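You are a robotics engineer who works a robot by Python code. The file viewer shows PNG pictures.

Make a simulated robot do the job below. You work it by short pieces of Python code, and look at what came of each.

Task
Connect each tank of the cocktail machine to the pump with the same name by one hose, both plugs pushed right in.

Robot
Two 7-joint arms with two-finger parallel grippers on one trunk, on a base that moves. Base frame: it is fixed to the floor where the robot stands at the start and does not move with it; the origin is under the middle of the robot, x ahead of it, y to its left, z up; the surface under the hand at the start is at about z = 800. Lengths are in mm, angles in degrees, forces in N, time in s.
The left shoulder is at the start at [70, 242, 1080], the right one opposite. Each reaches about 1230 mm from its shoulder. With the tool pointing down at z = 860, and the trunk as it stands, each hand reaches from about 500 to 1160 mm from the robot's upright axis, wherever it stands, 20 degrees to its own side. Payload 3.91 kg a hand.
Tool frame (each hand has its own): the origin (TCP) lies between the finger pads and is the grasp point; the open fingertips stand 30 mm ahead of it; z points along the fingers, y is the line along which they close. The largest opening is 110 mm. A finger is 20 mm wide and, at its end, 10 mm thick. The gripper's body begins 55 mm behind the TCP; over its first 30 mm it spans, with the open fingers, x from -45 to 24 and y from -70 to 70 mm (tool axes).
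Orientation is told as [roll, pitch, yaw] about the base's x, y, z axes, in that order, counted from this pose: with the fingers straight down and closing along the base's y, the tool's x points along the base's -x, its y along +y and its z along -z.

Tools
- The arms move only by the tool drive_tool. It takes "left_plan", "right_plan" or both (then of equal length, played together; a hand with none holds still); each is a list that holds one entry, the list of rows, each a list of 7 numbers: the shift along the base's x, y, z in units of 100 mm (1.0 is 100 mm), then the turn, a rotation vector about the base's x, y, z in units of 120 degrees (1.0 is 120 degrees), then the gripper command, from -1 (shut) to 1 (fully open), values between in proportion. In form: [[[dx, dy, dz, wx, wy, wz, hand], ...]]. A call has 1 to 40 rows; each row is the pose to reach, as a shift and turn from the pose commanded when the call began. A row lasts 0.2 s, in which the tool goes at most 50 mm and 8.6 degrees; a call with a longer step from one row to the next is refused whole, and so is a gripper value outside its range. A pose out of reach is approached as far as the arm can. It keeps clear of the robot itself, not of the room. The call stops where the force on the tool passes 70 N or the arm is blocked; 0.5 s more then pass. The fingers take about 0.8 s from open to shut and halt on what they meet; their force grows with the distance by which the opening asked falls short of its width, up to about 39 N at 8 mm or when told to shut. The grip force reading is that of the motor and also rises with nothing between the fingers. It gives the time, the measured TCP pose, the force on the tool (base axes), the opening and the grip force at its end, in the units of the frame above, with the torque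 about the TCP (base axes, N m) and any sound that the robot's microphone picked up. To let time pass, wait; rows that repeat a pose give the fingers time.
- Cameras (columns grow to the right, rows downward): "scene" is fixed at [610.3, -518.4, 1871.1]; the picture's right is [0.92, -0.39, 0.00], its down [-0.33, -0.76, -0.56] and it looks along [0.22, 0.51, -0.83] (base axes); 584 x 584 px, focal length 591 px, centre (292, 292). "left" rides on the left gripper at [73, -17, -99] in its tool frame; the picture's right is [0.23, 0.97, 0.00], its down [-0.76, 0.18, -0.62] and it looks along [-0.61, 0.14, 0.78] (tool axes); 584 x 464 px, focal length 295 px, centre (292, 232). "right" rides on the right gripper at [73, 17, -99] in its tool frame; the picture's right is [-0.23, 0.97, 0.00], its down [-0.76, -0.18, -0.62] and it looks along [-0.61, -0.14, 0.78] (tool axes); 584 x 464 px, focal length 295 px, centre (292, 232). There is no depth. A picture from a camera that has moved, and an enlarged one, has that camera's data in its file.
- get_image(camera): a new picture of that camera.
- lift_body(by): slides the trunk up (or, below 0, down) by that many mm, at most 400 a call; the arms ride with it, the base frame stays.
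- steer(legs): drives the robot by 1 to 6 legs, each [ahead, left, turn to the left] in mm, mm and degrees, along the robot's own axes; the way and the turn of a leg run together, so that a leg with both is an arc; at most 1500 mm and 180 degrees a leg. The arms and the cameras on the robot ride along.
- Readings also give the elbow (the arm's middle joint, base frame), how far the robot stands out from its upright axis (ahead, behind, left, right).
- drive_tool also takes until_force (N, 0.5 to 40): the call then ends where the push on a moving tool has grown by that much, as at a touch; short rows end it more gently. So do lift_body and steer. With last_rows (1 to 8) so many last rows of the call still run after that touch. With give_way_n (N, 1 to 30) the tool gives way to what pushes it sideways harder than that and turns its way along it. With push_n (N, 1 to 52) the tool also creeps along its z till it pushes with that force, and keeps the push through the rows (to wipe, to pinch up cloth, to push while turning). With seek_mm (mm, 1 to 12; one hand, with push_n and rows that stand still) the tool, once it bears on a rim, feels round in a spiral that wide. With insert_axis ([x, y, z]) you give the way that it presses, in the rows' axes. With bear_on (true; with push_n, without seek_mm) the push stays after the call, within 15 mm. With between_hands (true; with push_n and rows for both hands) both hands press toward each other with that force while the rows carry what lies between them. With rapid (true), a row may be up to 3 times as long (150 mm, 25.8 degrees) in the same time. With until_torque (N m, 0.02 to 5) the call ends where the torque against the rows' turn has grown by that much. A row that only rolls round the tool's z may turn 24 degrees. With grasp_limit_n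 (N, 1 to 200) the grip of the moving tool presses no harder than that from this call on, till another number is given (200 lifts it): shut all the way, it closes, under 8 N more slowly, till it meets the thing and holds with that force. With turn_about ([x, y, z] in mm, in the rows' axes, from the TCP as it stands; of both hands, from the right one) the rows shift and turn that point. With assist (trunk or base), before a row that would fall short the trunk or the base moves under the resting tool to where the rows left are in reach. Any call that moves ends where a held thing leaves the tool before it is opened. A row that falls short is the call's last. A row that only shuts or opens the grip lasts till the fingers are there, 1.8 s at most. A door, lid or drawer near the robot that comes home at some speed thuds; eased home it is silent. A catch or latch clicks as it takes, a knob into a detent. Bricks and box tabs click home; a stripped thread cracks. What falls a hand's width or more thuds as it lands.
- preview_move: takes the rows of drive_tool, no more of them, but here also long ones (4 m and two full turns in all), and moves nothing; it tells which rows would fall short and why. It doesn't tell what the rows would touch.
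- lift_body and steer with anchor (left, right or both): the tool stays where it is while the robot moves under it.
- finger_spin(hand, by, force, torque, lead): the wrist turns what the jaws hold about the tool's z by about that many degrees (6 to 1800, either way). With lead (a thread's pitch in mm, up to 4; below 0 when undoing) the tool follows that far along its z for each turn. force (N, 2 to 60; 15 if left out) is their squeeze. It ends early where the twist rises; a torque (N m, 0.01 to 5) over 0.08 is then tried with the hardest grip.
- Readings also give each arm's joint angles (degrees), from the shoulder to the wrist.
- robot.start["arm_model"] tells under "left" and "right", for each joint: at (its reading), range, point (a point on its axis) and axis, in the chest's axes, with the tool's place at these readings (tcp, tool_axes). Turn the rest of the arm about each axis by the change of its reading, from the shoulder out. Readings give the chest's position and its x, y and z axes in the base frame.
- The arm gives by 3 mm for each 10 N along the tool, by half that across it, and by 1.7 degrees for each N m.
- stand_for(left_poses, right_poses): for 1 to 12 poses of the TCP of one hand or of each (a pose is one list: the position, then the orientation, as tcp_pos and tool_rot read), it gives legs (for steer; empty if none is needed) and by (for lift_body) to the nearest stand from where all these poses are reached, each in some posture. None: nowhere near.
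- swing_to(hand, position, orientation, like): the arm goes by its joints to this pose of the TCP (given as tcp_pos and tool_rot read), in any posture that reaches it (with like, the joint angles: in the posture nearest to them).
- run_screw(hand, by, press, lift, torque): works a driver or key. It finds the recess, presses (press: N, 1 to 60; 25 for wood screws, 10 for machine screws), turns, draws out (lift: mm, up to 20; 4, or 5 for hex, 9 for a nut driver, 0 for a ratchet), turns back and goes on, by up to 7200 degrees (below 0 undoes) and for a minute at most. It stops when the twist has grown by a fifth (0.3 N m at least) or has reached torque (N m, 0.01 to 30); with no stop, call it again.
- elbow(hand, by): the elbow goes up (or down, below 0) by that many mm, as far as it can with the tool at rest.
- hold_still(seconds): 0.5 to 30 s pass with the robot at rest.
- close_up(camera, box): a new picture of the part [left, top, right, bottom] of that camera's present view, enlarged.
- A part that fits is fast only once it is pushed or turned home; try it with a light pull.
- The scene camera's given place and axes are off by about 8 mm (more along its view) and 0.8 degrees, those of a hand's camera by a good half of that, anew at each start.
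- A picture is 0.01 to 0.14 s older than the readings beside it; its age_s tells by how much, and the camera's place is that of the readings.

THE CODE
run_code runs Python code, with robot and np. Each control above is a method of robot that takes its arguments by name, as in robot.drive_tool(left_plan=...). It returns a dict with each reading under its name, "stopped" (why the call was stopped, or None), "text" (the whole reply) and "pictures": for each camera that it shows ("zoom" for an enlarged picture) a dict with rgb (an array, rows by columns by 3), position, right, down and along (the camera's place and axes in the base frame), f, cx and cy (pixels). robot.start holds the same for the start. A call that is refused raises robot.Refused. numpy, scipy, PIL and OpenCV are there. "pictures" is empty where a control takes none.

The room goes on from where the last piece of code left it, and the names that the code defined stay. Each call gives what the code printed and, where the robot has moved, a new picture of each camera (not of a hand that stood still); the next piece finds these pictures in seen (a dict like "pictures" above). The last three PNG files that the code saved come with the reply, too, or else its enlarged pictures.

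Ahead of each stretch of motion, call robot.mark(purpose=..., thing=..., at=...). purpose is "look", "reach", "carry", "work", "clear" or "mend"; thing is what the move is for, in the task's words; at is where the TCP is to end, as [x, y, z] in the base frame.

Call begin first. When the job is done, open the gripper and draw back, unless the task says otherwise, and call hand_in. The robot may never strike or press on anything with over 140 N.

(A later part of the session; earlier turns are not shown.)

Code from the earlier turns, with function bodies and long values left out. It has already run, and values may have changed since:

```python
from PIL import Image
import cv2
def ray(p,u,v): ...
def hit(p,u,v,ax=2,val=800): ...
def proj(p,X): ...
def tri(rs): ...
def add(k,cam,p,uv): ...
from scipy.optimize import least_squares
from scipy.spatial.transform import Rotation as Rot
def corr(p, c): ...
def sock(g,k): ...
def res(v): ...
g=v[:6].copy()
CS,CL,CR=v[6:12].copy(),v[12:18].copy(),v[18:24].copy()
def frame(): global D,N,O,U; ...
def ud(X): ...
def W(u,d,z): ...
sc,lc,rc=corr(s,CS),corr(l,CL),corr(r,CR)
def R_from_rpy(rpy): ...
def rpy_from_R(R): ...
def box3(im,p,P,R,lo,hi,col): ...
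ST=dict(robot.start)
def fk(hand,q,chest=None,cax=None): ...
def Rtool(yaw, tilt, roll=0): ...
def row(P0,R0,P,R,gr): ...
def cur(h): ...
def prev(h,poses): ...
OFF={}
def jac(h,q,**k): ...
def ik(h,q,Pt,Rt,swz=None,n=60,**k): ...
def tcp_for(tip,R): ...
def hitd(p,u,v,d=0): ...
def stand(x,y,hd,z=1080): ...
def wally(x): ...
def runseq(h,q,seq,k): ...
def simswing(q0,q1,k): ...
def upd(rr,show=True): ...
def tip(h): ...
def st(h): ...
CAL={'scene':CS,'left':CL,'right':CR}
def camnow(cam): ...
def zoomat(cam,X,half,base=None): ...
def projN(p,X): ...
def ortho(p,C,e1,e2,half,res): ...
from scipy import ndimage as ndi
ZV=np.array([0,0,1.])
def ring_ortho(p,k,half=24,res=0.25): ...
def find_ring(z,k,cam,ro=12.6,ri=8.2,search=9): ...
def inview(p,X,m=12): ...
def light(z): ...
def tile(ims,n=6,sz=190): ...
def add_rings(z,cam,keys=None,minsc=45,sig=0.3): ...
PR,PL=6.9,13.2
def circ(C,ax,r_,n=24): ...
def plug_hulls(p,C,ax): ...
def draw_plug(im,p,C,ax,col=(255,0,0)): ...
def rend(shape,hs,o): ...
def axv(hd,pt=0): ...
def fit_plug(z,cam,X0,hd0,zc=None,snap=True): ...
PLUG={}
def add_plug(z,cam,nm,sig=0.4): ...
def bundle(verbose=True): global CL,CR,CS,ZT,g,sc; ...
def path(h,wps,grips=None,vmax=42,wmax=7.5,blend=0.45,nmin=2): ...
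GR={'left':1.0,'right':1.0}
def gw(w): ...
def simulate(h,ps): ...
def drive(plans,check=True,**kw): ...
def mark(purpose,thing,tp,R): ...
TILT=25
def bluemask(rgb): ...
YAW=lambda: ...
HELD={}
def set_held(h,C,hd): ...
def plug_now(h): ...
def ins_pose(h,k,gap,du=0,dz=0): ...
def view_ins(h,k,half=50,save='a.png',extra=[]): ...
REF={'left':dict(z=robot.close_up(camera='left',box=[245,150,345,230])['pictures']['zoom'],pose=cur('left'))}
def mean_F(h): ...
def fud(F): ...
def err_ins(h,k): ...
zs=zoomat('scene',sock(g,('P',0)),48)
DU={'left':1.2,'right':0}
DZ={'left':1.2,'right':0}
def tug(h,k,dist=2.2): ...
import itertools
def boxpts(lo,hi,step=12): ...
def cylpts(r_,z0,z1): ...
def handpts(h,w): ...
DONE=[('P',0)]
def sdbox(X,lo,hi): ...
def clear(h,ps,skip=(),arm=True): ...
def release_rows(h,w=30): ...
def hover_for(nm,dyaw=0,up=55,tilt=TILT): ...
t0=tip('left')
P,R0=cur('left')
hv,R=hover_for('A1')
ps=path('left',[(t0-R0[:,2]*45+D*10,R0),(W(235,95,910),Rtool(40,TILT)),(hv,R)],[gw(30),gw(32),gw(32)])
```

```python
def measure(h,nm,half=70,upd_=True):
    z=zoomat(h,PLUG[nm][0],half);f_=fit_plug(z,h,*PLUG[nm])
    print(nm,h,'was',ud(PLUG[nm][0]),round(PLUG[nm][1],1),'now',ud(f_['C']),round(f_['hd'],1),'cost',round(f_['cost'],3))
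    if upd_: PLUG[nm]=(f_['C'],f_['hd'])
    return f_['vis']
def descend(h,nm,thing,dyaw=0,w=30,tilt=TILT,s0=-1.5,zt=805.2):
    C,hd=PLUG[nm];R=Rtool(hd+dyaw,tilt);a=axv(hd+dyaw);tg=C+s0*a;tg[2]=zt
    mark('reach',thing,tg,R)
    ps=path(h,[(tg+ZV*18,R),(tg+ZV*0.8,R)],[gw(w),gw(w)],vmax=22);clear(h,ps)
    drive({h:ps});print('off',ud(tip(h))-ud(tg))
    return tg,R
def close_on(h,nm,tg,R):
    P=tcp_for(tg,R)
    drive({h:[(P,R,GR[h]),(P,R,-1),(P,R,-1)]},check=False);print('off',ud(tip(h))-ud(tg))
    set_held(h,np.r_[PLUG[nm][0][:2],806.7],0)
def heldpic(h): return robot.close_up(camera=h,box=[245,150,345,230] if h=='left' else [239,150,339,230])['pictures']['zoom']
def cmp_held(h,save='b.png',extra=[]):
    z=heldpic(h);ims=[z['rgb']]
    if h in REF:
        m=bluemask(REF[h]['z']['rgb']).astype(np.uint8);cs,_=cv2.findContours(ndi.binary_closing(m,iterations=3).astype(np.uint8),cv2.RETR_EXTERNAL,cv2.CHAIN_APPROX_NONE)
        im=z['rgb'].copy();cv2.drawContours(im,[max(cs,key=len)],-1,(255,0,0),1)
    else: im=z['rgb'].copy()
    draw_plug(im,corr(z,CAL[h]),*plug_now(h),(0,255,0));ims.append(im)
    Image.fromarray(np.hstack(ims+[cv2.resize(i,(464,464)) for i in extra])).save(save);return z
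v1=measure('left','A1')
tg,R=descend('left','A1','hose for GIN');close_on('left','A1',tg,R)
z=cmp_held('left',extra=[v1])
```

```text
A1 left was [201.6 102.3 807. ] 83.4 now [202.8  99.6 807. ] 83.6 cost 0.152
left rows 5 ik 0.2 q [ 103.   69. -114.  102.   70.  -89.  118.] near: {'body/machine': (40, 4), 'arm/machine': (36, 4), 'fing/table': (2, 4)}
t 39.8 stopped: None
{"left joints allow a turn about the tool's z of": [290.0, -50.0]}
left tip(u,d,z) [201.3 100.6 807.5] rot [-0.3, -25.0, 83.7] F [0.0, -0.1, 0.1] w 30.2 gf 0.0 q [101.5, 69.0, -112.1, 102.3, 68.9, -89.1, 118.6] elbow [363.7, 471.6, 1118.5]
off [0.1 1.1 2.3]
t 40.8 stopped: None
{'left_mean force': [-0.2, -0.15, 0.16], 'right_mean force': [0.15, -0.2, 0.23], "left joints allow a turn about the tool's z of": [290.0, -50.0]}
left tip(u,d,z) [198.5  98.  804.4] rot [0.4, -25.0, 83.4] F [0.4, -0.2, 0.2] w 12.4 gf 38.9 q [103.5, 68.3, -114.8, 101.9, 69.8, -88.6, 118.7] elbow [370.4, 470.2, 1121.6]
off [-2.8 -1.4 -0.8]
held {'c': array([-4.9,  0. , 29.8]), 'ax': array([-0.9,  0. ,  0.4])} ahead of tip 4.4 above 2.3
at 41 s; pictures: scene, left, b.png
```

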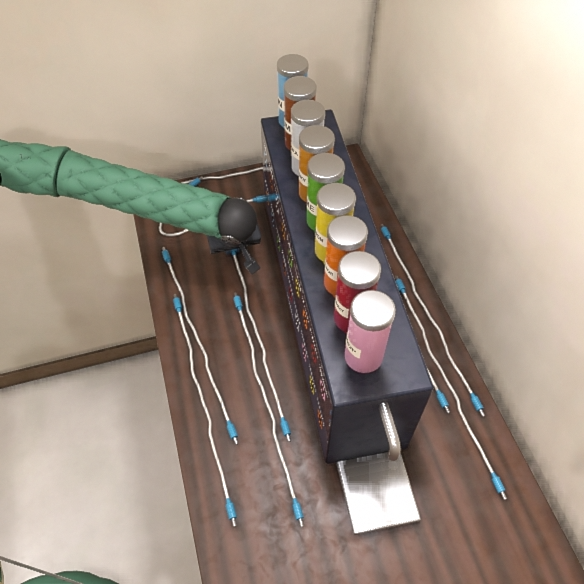

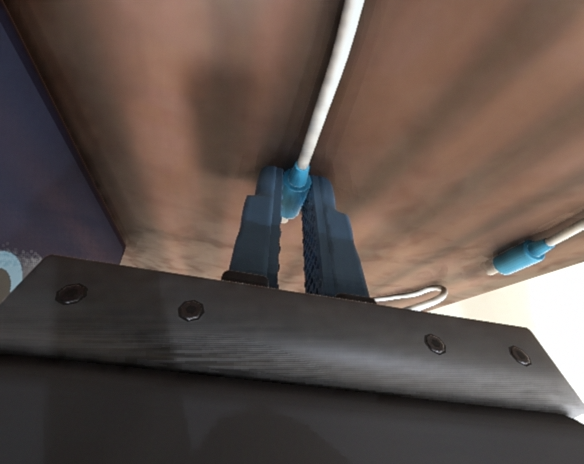

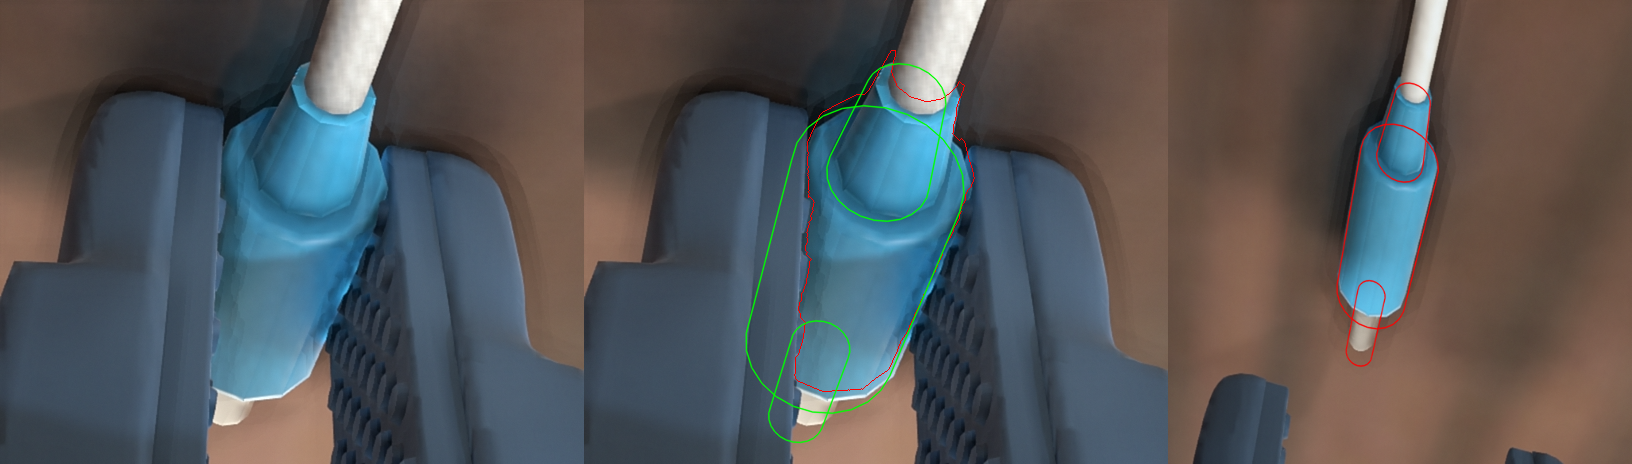

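```python
CMD={}
def base(h):
    return CMD.get(h) or cur(h)
def drive(plans,check=True,**kw):
    n=max(len(p) for p in plans.values());args={}
    for h,ps in plans.items():
        ps=list(ps)+[ps[-1]]*(n-len(ps));P0,R0=base(h)
        args[h+'_plan']=[[[float(x) for x in row(P0,R0,P,R,gr)] for P,R,gr in ps]]
    if check:
        t=robot.preview_move(**args)['text']
        if 'every row is in reach' not in t: raise RuntimeError(t)
    rr=robot.drive_tool(**args,**kw);upd(rr,False)
    print('t',rr['t'],'stopped:',rr['stopped'] and rr['stopped'][:90],'heard:',rr.get('heard'),{k_:v_ for k_,v_ in rr.items() if k_ not in robot.start and k_ not in('pictures','text','heard') and 'mean force' not in k_ and 'joints allow' not in k_ and not k_.startswith('stopped')} or '')
    for h,ps in plans.items():
        GR[h]=ps[-1][2];st(h);P,R=cur(h)
        if rr['stopped'] or 'push_n' in kw or 'give_way_n' in kw or np.linalg.norm(P-ps[-1][0])>6: CMD[h]=None
        else:
            a_=0.3 if np.linalg.norm(ST[h+'_contact_force'])<2 else 0;Pc,Rc=ps[-1][:2]
            CMD[h]=(Pc+a_*(P-Pc),Rot.from_rotvec(a_*Rot.from_matrix(R@Rc.T).as_rotvec()).as_matrix()@Rc)
    return rr
AX0=np.array([-np.cos(np.radians(TILT)),0,np.sin(np.radians(TILT))]);UP0=np.array([-np.sin(np.radians(TILT)),0,-np.cos(np.radians(TILT))])
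def toolcam(h,z):
    p=corr(z,CAL[h]);P,R=z['pose'];q=dict(p);q['position']=R.T@(p['position']-P)
    for k_ in('right','down','along'): q[k_]=R.T@p[k_]
    return q
def featpts(s_,h_,pt):
    ax=AX0*np.cos(np.radians(pt))+UP0*np.sin(np.radians(pt));up=np.cross(np.cross(ax,UP0),ax);up/=np.linalg.norm(up)
    c=np.array([0,0,30.])+AX0*s_+UP0*h_
    return c,ax,c-ax*(PL+10)+up*2.6,c+ax*(PL-0.8)+up*6.6
def feats(h,z,s_,h_):
    q=toolcam(h,z);c,ax,a,b=featpts(s_,h_,0);ua,ub=proj(q,a),proj(q,b);dv=(ub-ua)/np.linalg.norm(ub-ua);nv=np.array([dv[1],-dv[0]])
    f=z['rgb'].astype(np.float32);bl=((f[...,1]+f[...,2])/2-f[...,0])/(f.sum(2)/3+20)*(f[...,1]>0.76*f[...,2]);out=[]
    for u0,sg in ((ua,1),(ub,-1)):
        t=np.arange(-60,60,0.5);pr=np.mean([ndi.map_coordinates(bl,[u0[1]+t*dv[1]+k_*nv[1],u0[0]+t*dv[0]+k_*nv[0]],order=1) for k_ in(-6,0,6)],0)
        gr_=ndi.gaussian_filter1d(pr,4,order=1)*sg;out.append(u0+t[gr_.argmax()]*dv)
    return np.array(out)
REF['left']['z']['pose']=REF['left']['pose']
def calib_ref(h,s_,h_):
    z=REF[h]['z'];ft=feats(h,z,s_,h_);q=toolcam(h,z);c,ax,a,b=featpts(s_,h_,0)
    REF[h]['off']=ft[:,1]-np.array([proj(q,a)[1],proj(q,b)[1]]);print('ref feats',ft,REF[h]['off'])
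calib_ref('left',-0.8,1.6)
def refine_held(h,ss=1.5,save='b.png',extra=[]):
    z=heldpic(h);z['pose']=cur(h);c=HELD[h].setdefault('kin',HELD[h]['c'])-np.array([0,0,30.]);s0,h0=c@AX0,c@UP0
    ft=feats(h,z,s0,h0);q=toolcam(h,z);off=REF[h]['off'] if h in REF else REF['left']['off']
    def res(v):
        c,ax,a,b=featpts(*v);return np.r_[(np.array([proj(q,a)[1],proj(q,b)[1]])+off-ft[:,1])/2.0,(v[0]-s0)/ss,(v[1]-h0)/0.7,v[2]/1.5]
    v=least_squares(res,[s0,h0,0]).x;c,ax,a,b=featpts(*v);HELD[h].update(c=c,ax=ax)
    print('held: kin',np.array([s0,h0]),'-> s,h,pitch',v,'res',res(v))
    im=z['rgb'].copy();draw_plug(im,q,c,ax,(0,255,0))
    for f_ in ft: cv2.circle(im,(int(f_[0]),int(f_[1])),4,(255,0,0),-1)
    Image.fromarray(np.hstack([im]+[cv2.resize(i,(464,464)) for i in extra])).save(save);return z
HELD['left']['c']=HELD['left']['c']-AX0*1.5
z=refine_held('left')
def pre(h,k,gap=20): return ins_pose(h,k,gap,DU[h],DZ[h])
tg,R=pre('left',('P',1));t0=tip('left')
ps=path('left',[(t0+ZV*50,Rtool(75,TILT)),(W(195,95,885),Rtool(15,TILT)),(tg+D*25,R),(tg,R)],vmax=36);clear('left',ps)
mark('carry','hose to GIN pump',tg,R);rr=drive({'left':ps})
print(err_ins('left',('P',1)));zi=view_ins('left',('P',1))
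```

```text
ref feats [[364.1  99.5]
 [259.4 390.7]] [-17.9  -6.6]
held: kin [2.9 2.3] -> s,h,pitch [ 3.8  2.4 -1.4] res [-0.2  0.2  0.6  0.2 -0.9]
left rows 16 ik 0.2 q [ 108.   76. -112.   98.   89.  -59.   10.] near: {'body/machine': (40, 15), 'fing/table': (15, 0), 'arm/machine': (37, 0), 'fing/machine': (28, 15), 'fing/plug': (42, 15)}
t 44.5 stopped: None heard: None 
left tip(u,d,z) [214.1  38.7 872. ] rot [-0.2, -26.6, -11.5] F [0.4, 0.6, 0.2] w 12.4 gf 38.9 q [108.1, 76.4, -112.2, 98.2, 88.7, -58.3, 10.8] elbow [293.3, 494.1, 1117.3]
[ 4.5 21.7  1.9]
pin tip vs socket: u 4.6 d 7.7 z 1.9
at 44 s; pictures: scene, left, b.png, a.png
```

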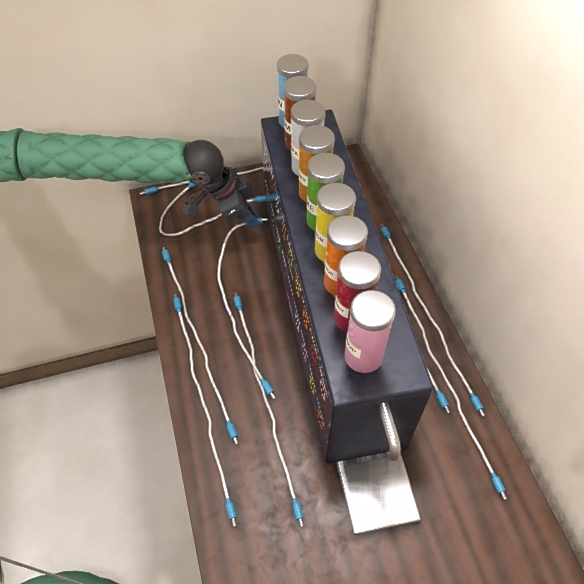

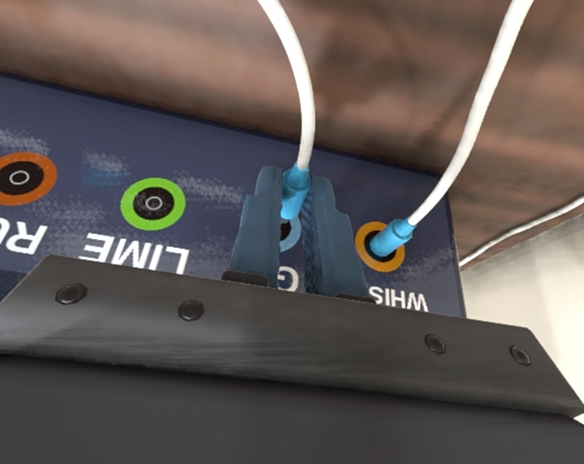

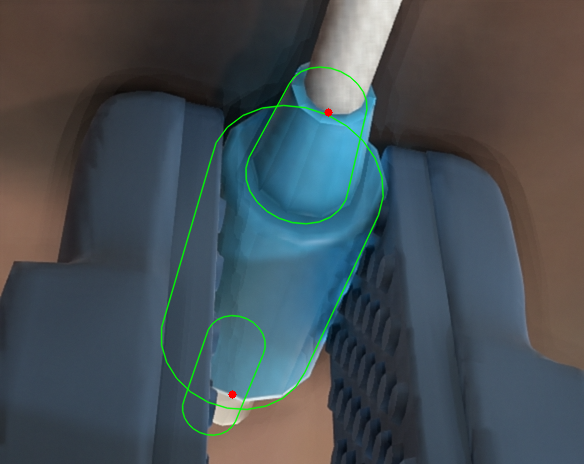

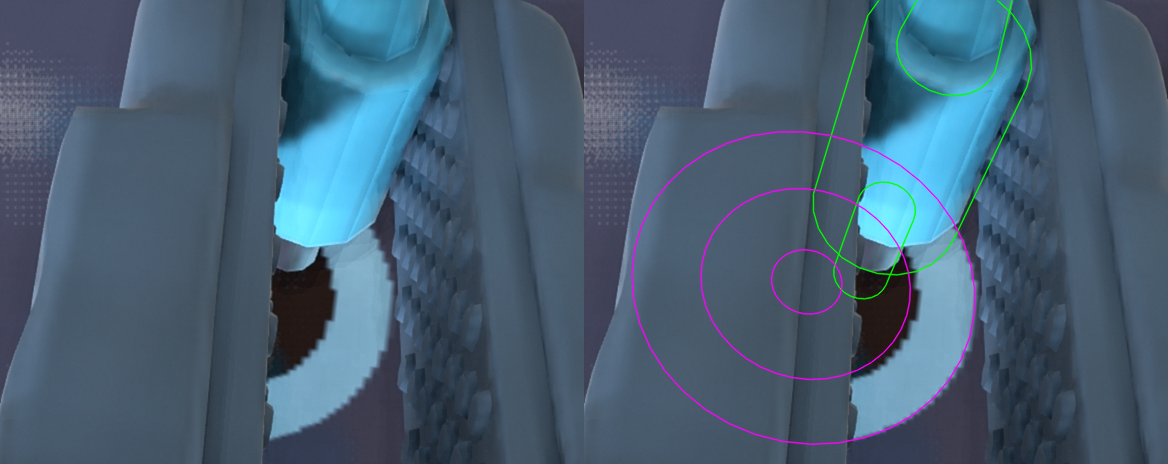

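```python
z=refine_held('left',extra=[REF['left']['z']['rgb']])
with np.printoptions(precision=3):
    for zz in (z,REF['left']['z']): print({k_:v_ for k_,v_ in toolcam('left',zz).items() if k_ not in('rgb','pose')})
zz=zoomat('left',sock(g,('P',2)),60);vs=add_rings(zz,'left',[('P',2)])
zs=zoomat('scene',plug_now('left')[0],48);im=zs['rgb'].copy();draw_plug(im,corr(zs,CS),*plug_now('left'),(0,255,0));Image.fromarray(np.hstack([im,z['rgb'][:464].repeat(1,0)[:0].reshape(584,0,3)])).save('a.png')
```

```text
held: kin [2.9 2.3] -> s,h,pitch [ 1.9  1.9 -0.2] res [ 0.   0.1 -0.7 -0.6 -0.1]
{'position': array([ 72.496, -17.155, -97.137]), 'right': array([ 0.225,  0.974, -0.001]), 'down': array([-0.767,  0.177, -0.617]), 'along': array([-0.601,  0.139,  0.787]), 'f': 1710.9, 'cx': 274.6, 'cy': 475.6, 'age_s': 0.021}
{'position': array([ 73.44 , -18.501, -97.775]), 'right': array([ 0.224,  0.975, -0.   ]), 'down': array([-0.767,  0.176, -0.617]), 'along': array([-0.602,  0.139,  0.787]), 'f': 1710.9, 'cx': 274.6, 'cy': 475.6, 'age_s': 0.042}
('P', 2) 87 [0.8 0.3];
at 44 s; pictures: b.png, a.png
```

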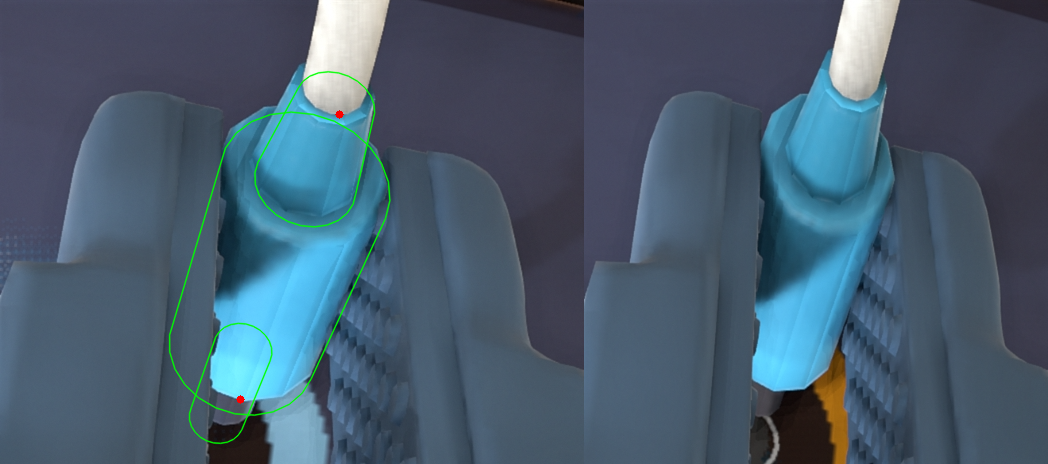

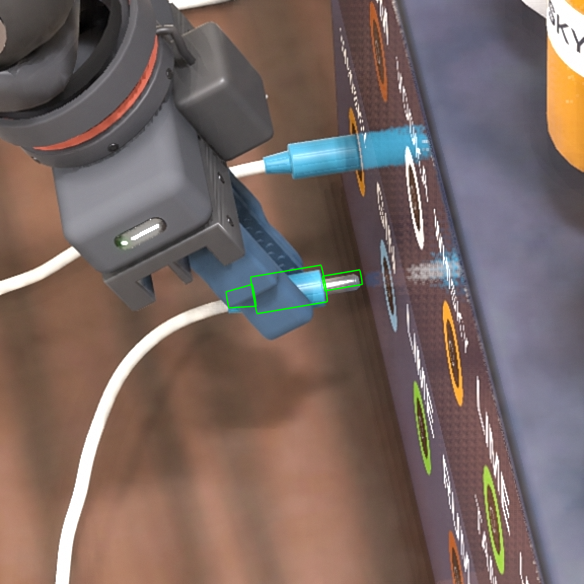

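```python
QF={}
def axes(p): return np.stack([p['right'],p['down'],p['along']],1)
def rawtool(z):
    P,R=z['pose'];return R.T@(z['position']-P),Rot.from_matrix(R.T@axes(z)).as_matrix()
QF['left']=rawtool(REF['left']['z'])
def toolcam(h,z):
    q=dict(z);q['position']=QF[h][0];q['right'],q['down'],q['along']=QF[h][1].T
    return corr(q,CALREF[h])
CALREF={'left':CAL['left'].copy()}
def campose(h,z):
    p=corr(z,CAL[h]);q=toolcam(h,z);R=Rot.from_matrix(axes(p)@axes(q).T).as_matrix();return p['position']-R@q['position'],R
calib_ref('left',-0.8,1.6)
DU['left'],DZ['left']=1.5,1.4
def align(h,k,save='a.png'):
    b_=camnow(h);P,R=campose(h,b_);C=P+R@HELD[h]['c'];ax=R@HELD[h]['ax'];offs=[];vs=[]
    for j in (k[1]-1,k[1]+1):
        kk=(k[0],j)
        if 0<=j<=8 and inview(corr(b_,CAL[h]),sock(g,kk),30):
            uv,sc_,vis,off=find_ring(zoomat(h,sock(g,kk),60,b_),kk,h,search=5);print(kk,round(sc_),np.array(off),end='; ')
            if sc_>40: offs.append((off,0.4 if kk in DONE else 1))
            vs.append(vis)
    dl=np.average([o[0] for o in offs],0,[o[1] for o in offs]) if offs else np.zeros(2)
    X=sock(g,k)+U*dl[0]+ZV*dl[1];e=C+ax*(PL+14)-X;e=np.array([e@U-DU[h],e@D,e[2]-DZ[h]])
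    print('pin error u,d,z',e,'axis yaw %.1f pitch %.1f'%(np.degrees(np.arctan2(ax[1],ax[0]))-YAW(),np.degrees(np.arcsin(ax[2]))))
    z=zoomat(h,C+ax*18,50,b_);p=corr(z,CAL[h]);im=z['rgb'].copy();draw_plug(im,p,C-U*DU[h]-ZV*DZ[h],ax,(0,255,0))
    for r_ in (18,11,3.7): cv2.polylines(im,[(projN(p,circ(X,N,r_,40))*16-8).astype(np.int32)],True,(255,0,255),1,cv2.LINE_AA,4)
    Image.fromarray(np.hstack([im]+[cv2.resize(i,(464,464)) for i in vs])).save(save)
    return e
def push_in(h,k,e,name,F=20):
    P,R=base(h);P1=P-U*e[0]-ZV*e[2];d0=e[1]
    xs=[max(d0-4,0)*0.6,max(d0-3,0)]+list(np.arange(d0,d0+25,3.0))
    robot.mark(purpose='work',thing='plug into '+name,at=[float(x) for x in P1+N*(d0+14)])
    rr=drive({h:[(P1+N*x,R,-1) for x in xs]},until_force=F)
    print('front face vs socket',err_ins(h,k),'F',fud(ST[h+'_contact_force']));return rr
refine_held('left')
e=align('left',('P',1))
rr=push_in('left',('P',1),e,'GIN pump')
e=align('left',('P',1),save='c.png')
```

```text
ref feats [[364.   99.5]
 [259.3 390.7]] [-17.9  -6.6]
held: kin [2.9 2.3] -> s,h,pitch [0.9 1.6 0.6] res [ 0.1  0.1 -1.3 -0.9  0.4]
('P', 0) 74 [0.7 0.5]; ('P', 2) 86 [0.8 0.3]; pin error u,d,z [3.8 9.6 0.1] axis yaw 0.4 pitch 2.2
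t 47.3 stopped: stopped in row 11 (left hand): the force on the tool changed by as much as was asked; the  heard: snap 
left tip(u,d,z) [209.1  13.2 871.9] rot [-0.4, -26.0, -11.5] F [-6.6, 2.8, 2.8] w 12.3 gf 39.1 q [106.7, 73.4, -111.1, 95.3, 89.7, -58.6, 10.6] elbow [323.6, 489.2, 1122.0]
front face vs socket [-0.5 -0.9  1.3] F [1.4 7.  2.8]
('P', 0) 71 [-1.1  0.8]; ('P', 2) 93 [-0.4  0.4]; pin error u,d,z [  0.  -15.8  -0.7] axis yaw 0.2 pitch 1.3
at 47 s; pictures: scene, left, b.png, a.png, c.png
```

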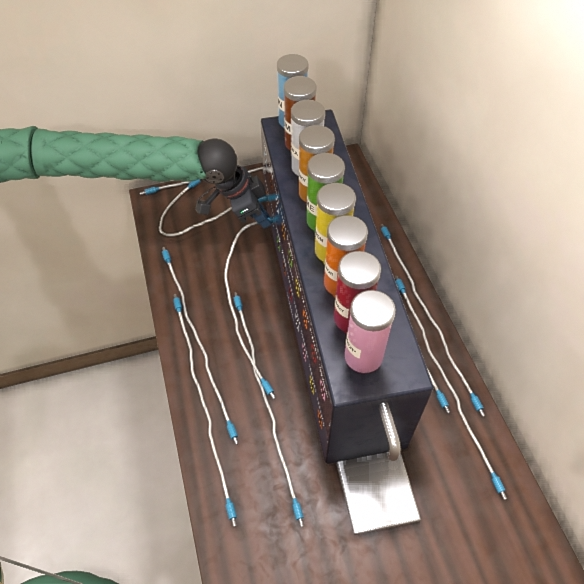

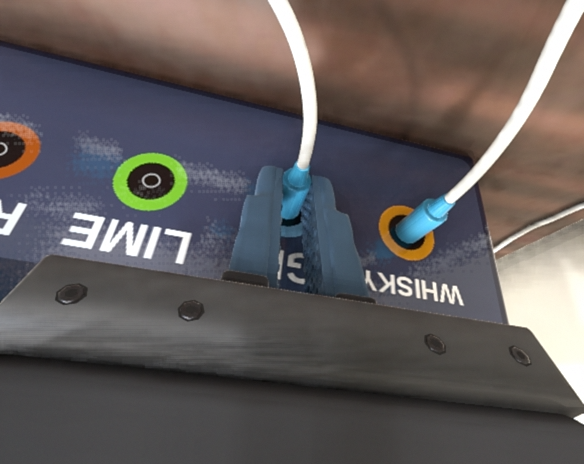

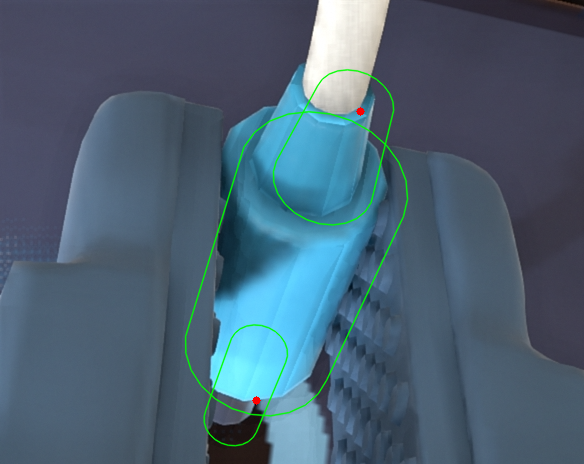

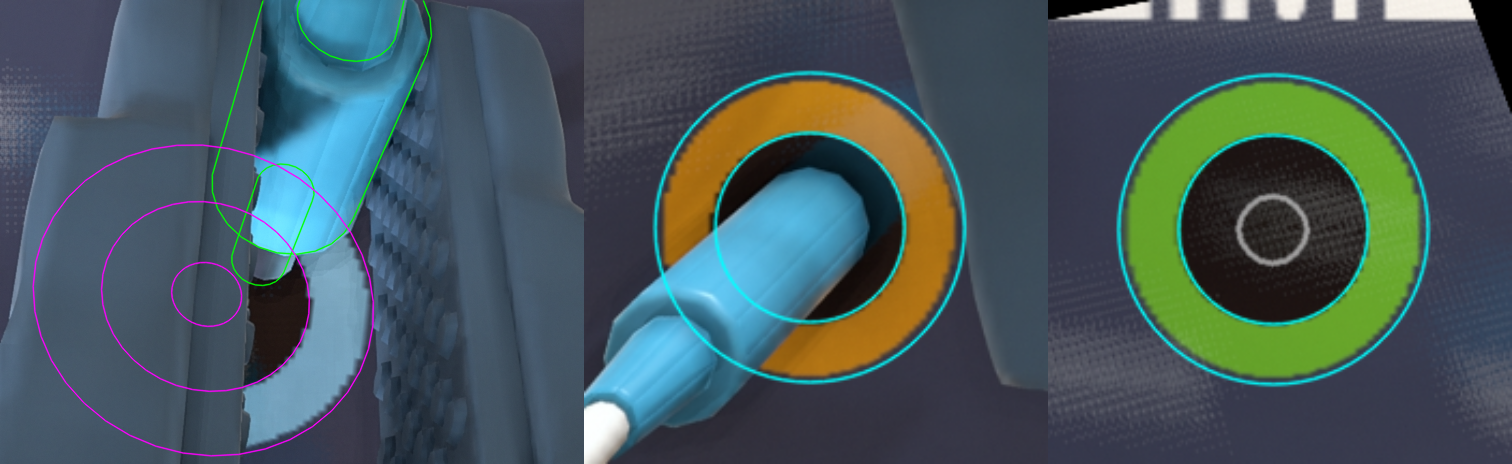

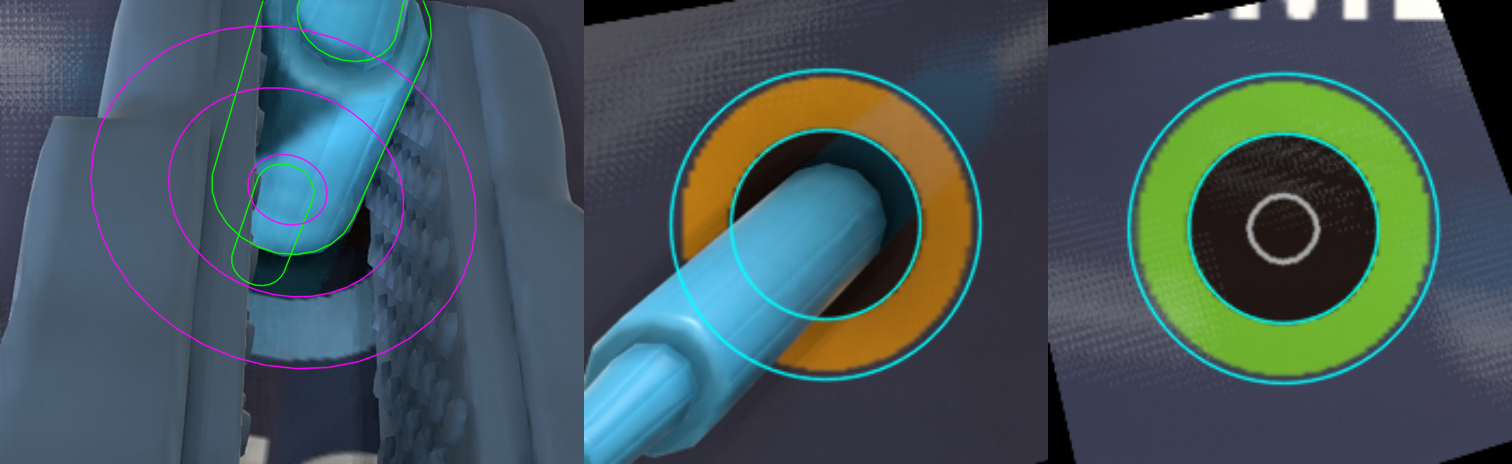

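```python
F,e=tug('left',('P',1));DONE.append(('P',1))
QF['left']=(QF['left'][0]+np.array([0,1.5,0]),QF['left'][1]);DU['left']=0;DZ['left']=1.5
calib_ref('left',-0.8,1.6)
def scene_plug(nm,uv,hd,half=48):
    b_=camnow('scene');X=hit(sc,*uv,val=807);z=zoomat('scene',X,half,b_);f_=fit_plug(z,'scene',X,hd)
    PLUG[nm]=(f_['C'],f_['hd']);print(nm,ud(f_['C']),round(f_['hd'],1),round(f_['cost'],3))
    p=corr(z,CS);im=z['rgb'].copy();draw_plug(im,p,f_['C'],axv(f_['hd']))
    return topview(z,'scene',f_['C'],70,0.25),im
def topview(z,cam,C,half,res):
    im=ortho(corr(z,CAL[cam]),np.r_[C[:2],803],-U,D,half,res).copy();n=im.shape[0]
    return im
a_,b_=scene_plug('A2',(268,388),-90)
Image.fromarray(np.hstack([cv2.resize(a_,(584,584)),b_])).save('a.png')
```

```text
t 48.0 stopped: None heard: None 
left tip(u,d,z) [209.2  13.4 871.7] rot [0.0, -26.6, -11.4] F [2.6, 4.2, 0.1] w 12.3 gf 39.2 q [106.6, 73.8, -111.0, 95.9, 88.8, -58.0, 11.2] elbow [322.8, 489.5, 1121.4]
tug: force [ 3.7 -1.   0.5] gap [-0.4 -0.7  1.1]
ref feats [[342.  100.4]
 [241.6 391.4]] [-12.8  -2.8]
A2 [-167.9   79.4  807. ] -81.5 0.049
at 48 s; pictures: scene, a.png
```

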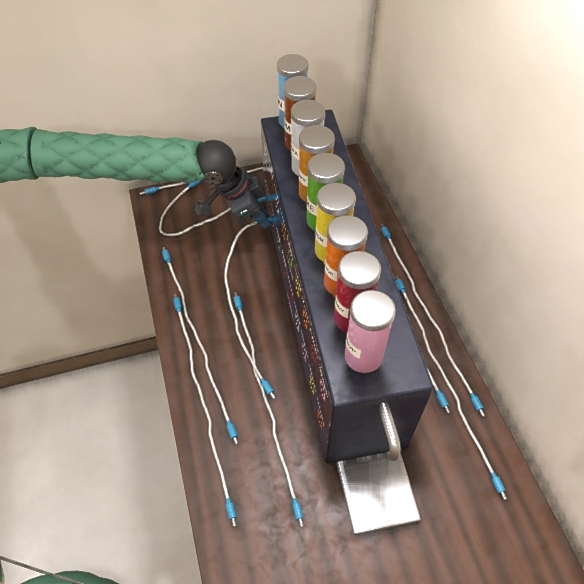

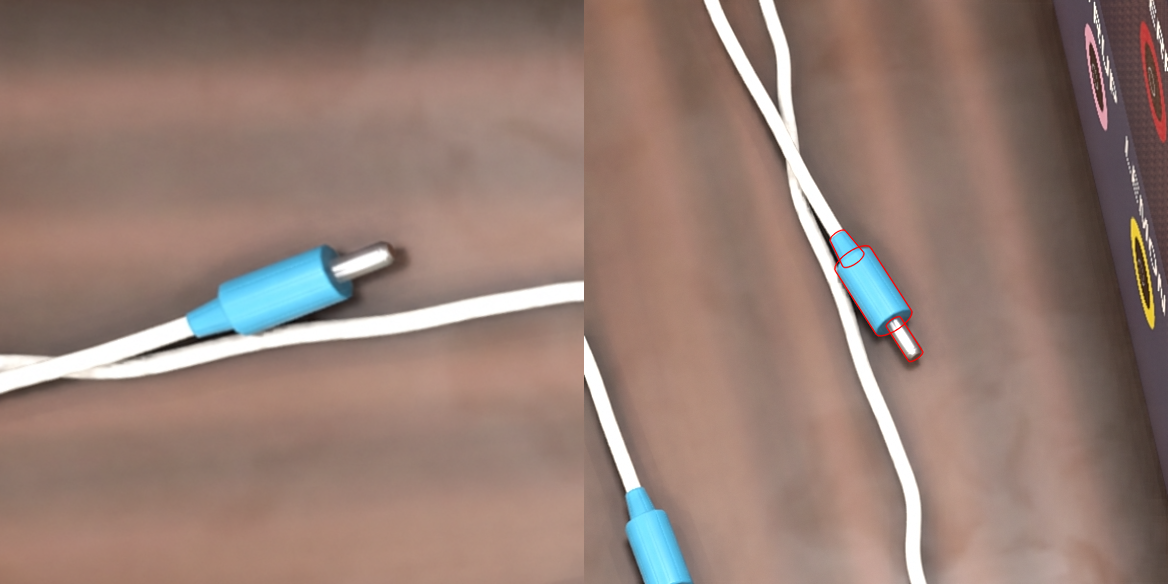

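```python
def leave(h,name,wps,thing,purpose='reach',w=30,vmax=42,up=45):
    t0=tip(h);P,R0=base(h);b_=t0-R0[:,2]*up+D*10
    ps=path(h,[(b_,R0)]+wps,[gw(30)]+[gw(w)]*len(wps),vmax=vmax);ps=[(P_,R_,max(gr,gw(min(w,30)))) for P_,R_,gr in ps]
    best=clear(h,ps)
    bad={k_:v_ for k_,v_ in best.items() if v_[0]<5 and v_[1]>0}
    if bad: raise RuntimeError(bad)
    mark('clear','plug in '+name,b_,R0)
    drive({h:[(P,R0,gw(30))]},check=False)
    mark(purpose,thing,*wps[-1]);return drive({h:ps})
hv,R=hover_for('A2',up=50)
rr=leave('left','GIN pump',[(W(60,100,925),Rtool(-50,TILT)),(hv,R)],'other plug of the GIN hose',w=24)
v1=measure('left','A2',upd_=False);Image.fromarray(v1).save('a.png')
```

```text
left rows 14 ik 0.2 q [ 104.   63. -108.  117.  106.  -60.  -33.] near: {'body/machine': (27, 0), 'fing/machine': (14, 0), 'fing/plug': (5, 0)}
t 49.0 stopped: None heard: None 
left tip(u,d,z) [210.   13.  871.8] rot [-0.2, -26.6, -11.4] F [-1.2, -0.6, 0.1] w 30.1 gf 0.0 q [106.5, 73.8, -110.9, 95.7, 89.1, -58.0, 11.0] elbow [319.3, 489.0, 1123.1]
t 53.0 stopped: None heard: None 
left tip(u,d,z) [-159.2   81.2  857.7] rot [0.1, -25.2, -81.7] F [-0.2, -0.5, 0.4] w 23.4 gf 0.1 q [102.8, 63.2, -107.6, 117.5, 105.3, -59.8, -33.0] elbow [408.6, 446.2, 1134.2]
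A2 left was [-167.9   79.4  807. ] -81.5 now [-168.3   77.   807. ] -80.6 cost 0.106
at 53 s; pictures: scene, left, a.png
```

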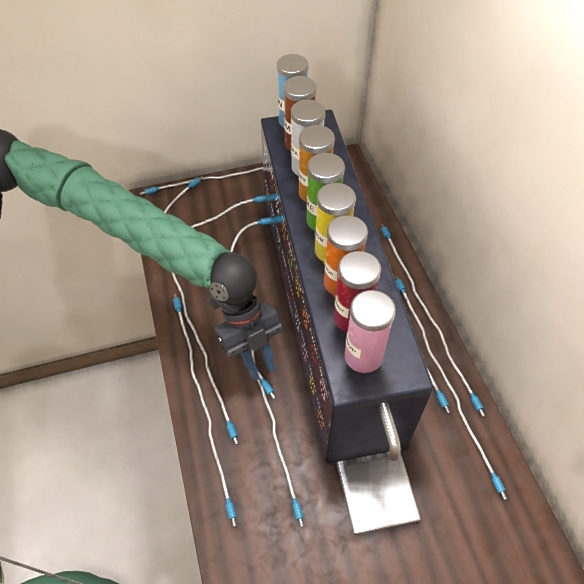

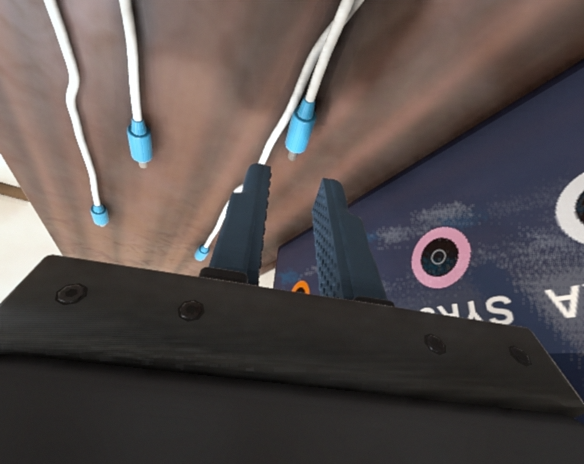

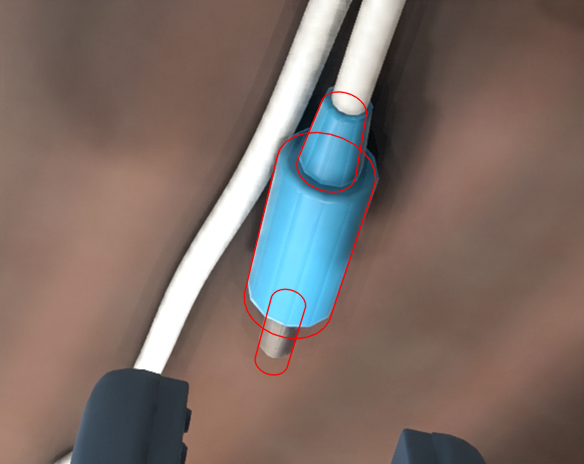

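```python
def measure(h,nm,half=70):
    z=zoomat(h,PLUG[nm][0],half);f_=fit_plug(z,h,*PLUG[nm]);Pc,Rc=campose(h,z)
    C=f_['C']-axv(f_['hd'])*1.5;dl=base(h)[0]-Pc;dl[2]=0
    print(nm,h,'was',ud(PLUG[nm][0]),round(PLUG[nm][1],1),'now',ud(C),round(f_['hd'],1),'cost',round(f_['cost'],3),'cmd-cam',base(h)[0]-Pc,'read-cam',cur(h)[0]-Pc)
    PLUG[nm]=(C+0.5*dl,f_['hd']);return f_['vis']
measure('left','A2')
C,hd=PLUG['A2'];a=axv(hd);lo=-np.cross(ZV,a);R=Rtool(hd,TILT)
t1=C+a*0.5-lo*1;t1[2]=810.7;t2=t1-lo*18.5
mark('reach','other plug of the GIN hose',t2,R)
ps=path('left',[(t1+ZV*15,R),(t1,R)],vmax=22)+[(tcp_for(t1,R),R,GR['left'])]+[(tcp_for(t1+(t2-t1)*f,R),R,GR['left']) for f in (0.15,0.4,0.65,0.88,1)]
clear('left',ps);rr=drive({'left':ps})
z=robot.close_up(camera='left',box=[210,110,380,245])
```

```text
A2 left was [-167.9   79.4  807. ] -81.5 now [-167.1   77.5  807. ] -80.3 cost 0.107 cmd-cam [-0.4  3.  -0.3] read-cam [0.8 1.  0.1]
left rows 10 ik 0.1 q [ 100.   61. -109.  114.  103.  -57.  -33.] near: {'body/machine': (17, 9), 'fing/table': (6, 3), 'fing/machine': (34, 9), 'arm/machine': (39, 9)}
t 55.4 stopped: None heard: None 
left tip(u,d,z) [-158.8   59.5  810.3] rot [-0.1, -25.2, -80.7] F [0.4, 0.6, -0.3] w 23.4 gf 0.1 q [99.4, 60.8, -108.9, 114.3, 103.3, -56.3, -33.4] elbow [432.0, 436.0, 1116.5]
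at 55 s; pictures: scene, left, 145_zoom.png, 148_zoom.png
```

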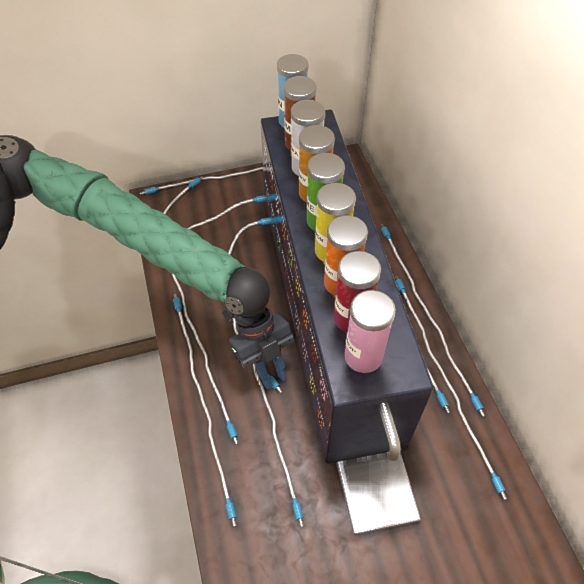

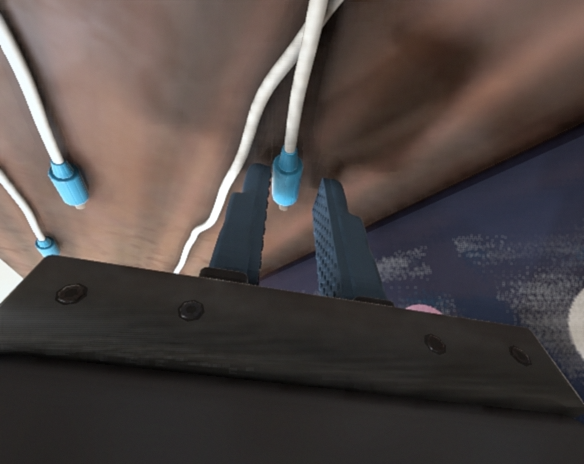

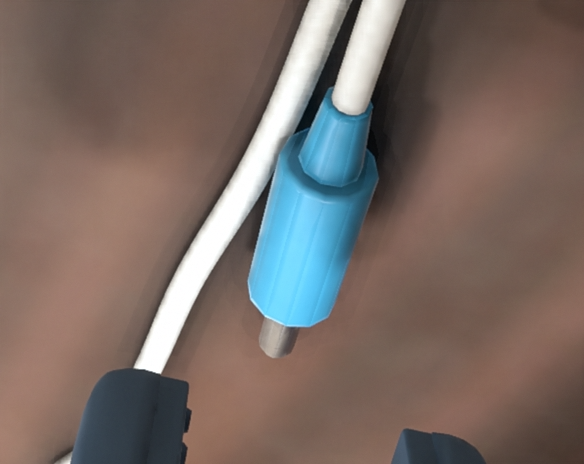

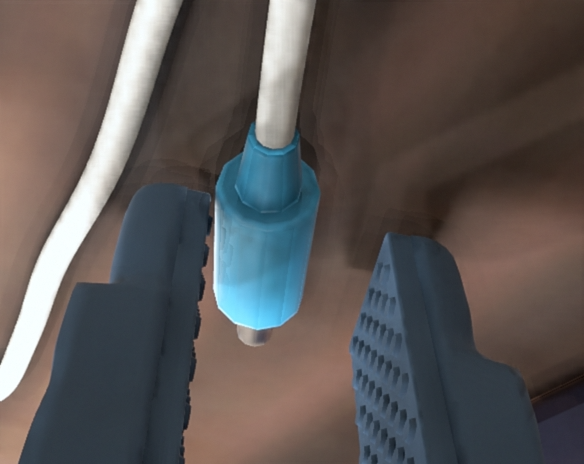

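```python
zs=zoomat('scene',tip('left'),48)
v1=measure('left','A2',60)
P,R=base('left');a=R[:,2].copy();a[2]=0;a/=np.linalg.norm(a);t0=P+R[:,2]*30
s_=(PLUG['A2'][0]-t0)@a;print('plug ahead of tip',s_)
tg=t0+a*(s_-1.5)+np.cross(ZV,a)*0.5;tg[2]=805.2
mark('reach','other plug of the GIN hose',tg,R)
def close_on(h,nm,tg,R):
    P=tcp_for(tg,R)
    drive({h:[(P,R,GR[h]),(P,R,GR[h]),(P,R,-1),(P,R,-1)]},check=False);print('off',ud(tip(h))-ud(tg))
    Pc,Rc=campose(h,camnow(h));t_=(2*tip(h)+2*(Pc+Rc[:,2]*30)+tg)/5;a=R[:,2].copy();a[2]=0;a/=np.linalg.norm(a)
    s_=(PLUG[nm][0]-t_)@a;h_=806.7-t_[2];HELD[h]=dict(c=np.array([0,0,30.])+AX0*s_+UP0*h_,ax=AX0.copy());print('held s,h',round(s_,1),round(h_,1))
close_on('left','A2',tg,R)
def refine_held(h,ss=1.5,save='b.png',extra=[]):
    z=heldpic(h);c=HELD[h].setdefault('kin',HELD[h]['c'])-np.array([0,0,30.]);s0,h0=c@AX0,c@UP0
    ft=feats(h,z,s0,h0);q=toolcam(h,z);off=REF[h]['off'] if h in REF else REF['left']['off']
    def res(v):
        c,ax,a,b=featpts(*v);return np.r_[(np.array([proj(q,a)[1],proj(q,b)[1]])+off-ft[:,1])/2.0,(v[0]-s0)/ss,(v[1]-h0)/0.7,v[2]/1.0]
    v=least_squares(res,[s0,h0,0]).x;c,ax,a,b=featpts(*v);HELD[h].update(c=c,ax=ax)
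    print('held: kin',np.array([s0,h0]),'-> s,h,pitch',v,'res',res(v))
    im=z['rgb'].copy();draw_plug(im,q,c-UP0*DZ[h],ax,(0,255,0))
    for f_ in ft: cv2.circle(im,(int(f_[0]),int(f_[1])),4,(255,0,0),-1)
    Image.fromarray(np.hstack([im]+[cv2.resize(i,(464,464)) for i in extra])).save(save);return z
zs=zoomat('scene',tip('left'),48);im=zs['rgb'].copy()
z=refine_held('left',extra=[im,v1])
```

```text
A2 left was [-165.7   78.   807. ] -80.3 now [-159.3   63.9  807. ] -71.5 cost 0.229 cmd-cam [-0.2  0.9  1.8] read-cam [0.  1.1 1.4]
plug ahead of tip -1.7147304089696949
t 56.7 stopped: None heard: None 
left tip(u,d,z) [-156.2   60.5  805. ] rot [0.4, -25.5, -80.8] F [0.9, 0.2, -0.4] w 12.4 gf 39.4 q [98.9, 61.3, -108.9, 114.4, 102.8, -55.8, -33.8] elbow [427.9, 437.3, 1113.7]
off [-0.5  0.2 -0.2]
held s,h 1.1 1.7
held: kin [1.1 1.7] -> s,h,pitch [-0.   1.1 -0.5] res [-0.1  0.4 -0.8 -0.8 -0.5]
at 57 s; pictures: scene, left, b.png
```

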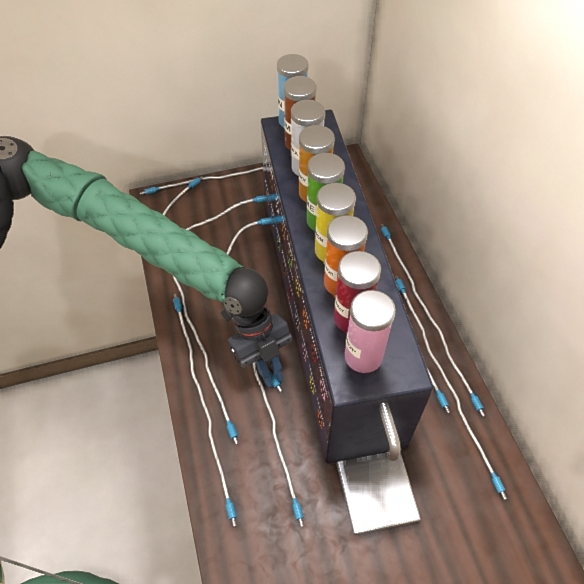

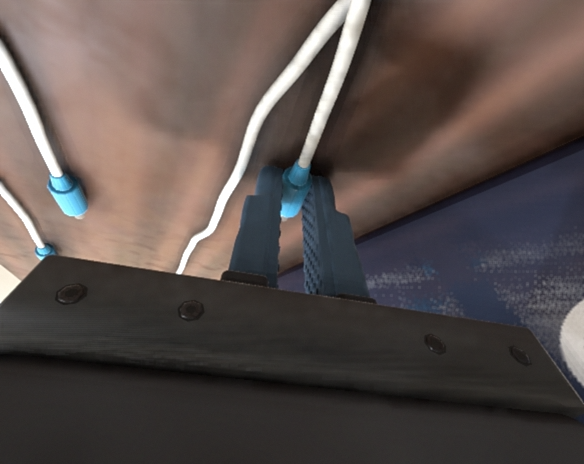

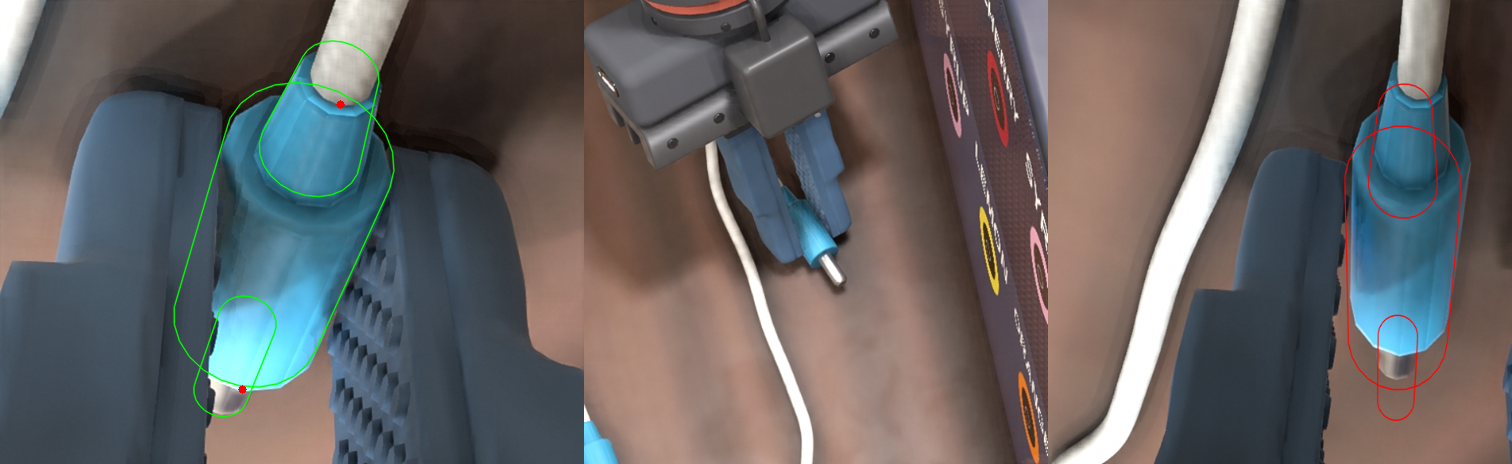

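```python
def carry(h,k,wps,thing,vmax=38,gap=20):
    tg,R=pre(h,k,gap);ps=path(h,list(wps)+[(tg+D*28,R),(tg,R)],vmax=vmax);best=clear(h,ps)
    bad={k_:v_ for k_,v_ in best.items() if v_[0]<5 and v_[1]>0}
    if bad: raise RuntimeError(bad)
    mark('carry',thing,tg,R);return drive({h:ps})
t0=tip('left')
rr=carry('left',('T',0),[(t0+ZV*60+D*12+U*15,Rtool(-78,TILT)),(W(60,125,1010),Rtool(-45,TILT)),(W(270,115,1005),Rtool(-14,TILT))],'hose to GIN tank')
z=refine_held('left');e=align('left',('T',0))
```

```text
left rows 18 ik 0.2 q [ 113.   75. -106.   88.   95.  -71.    1.] near: {'body/machine': (21, 0), 'fing/machine': (24, 17), 'fing/table': (16, 0), 'arm/machine': (45, 0)}
t 61.3 stopped: None heard: None 
left tip(u,d,z) [280.3  32.3 993.9] rot [0.2, -25.7, -12.2] F [0.1, -0.6, -0.5] w 12.4 gf 39.4 q [114.0, 74.9, -107.0, 88.4, 95.2, -70.3, 0.8] elbow [303.2, 489.2, 1144.0]
held: kin [1.1 1.7] -> s,h,pitch [ 0.2  1.2 -0.7] res [-0.2  0.4 -0.6 -0.8 -0.7]
('T', 1) 78 [ 0.6 -0. ]; pin error u,d,z [ 0.2  4.5 -0.2] axis yaw -0.1 pitch -0.2
at 61 s; pictures: scene, left, b.png, a.png
```

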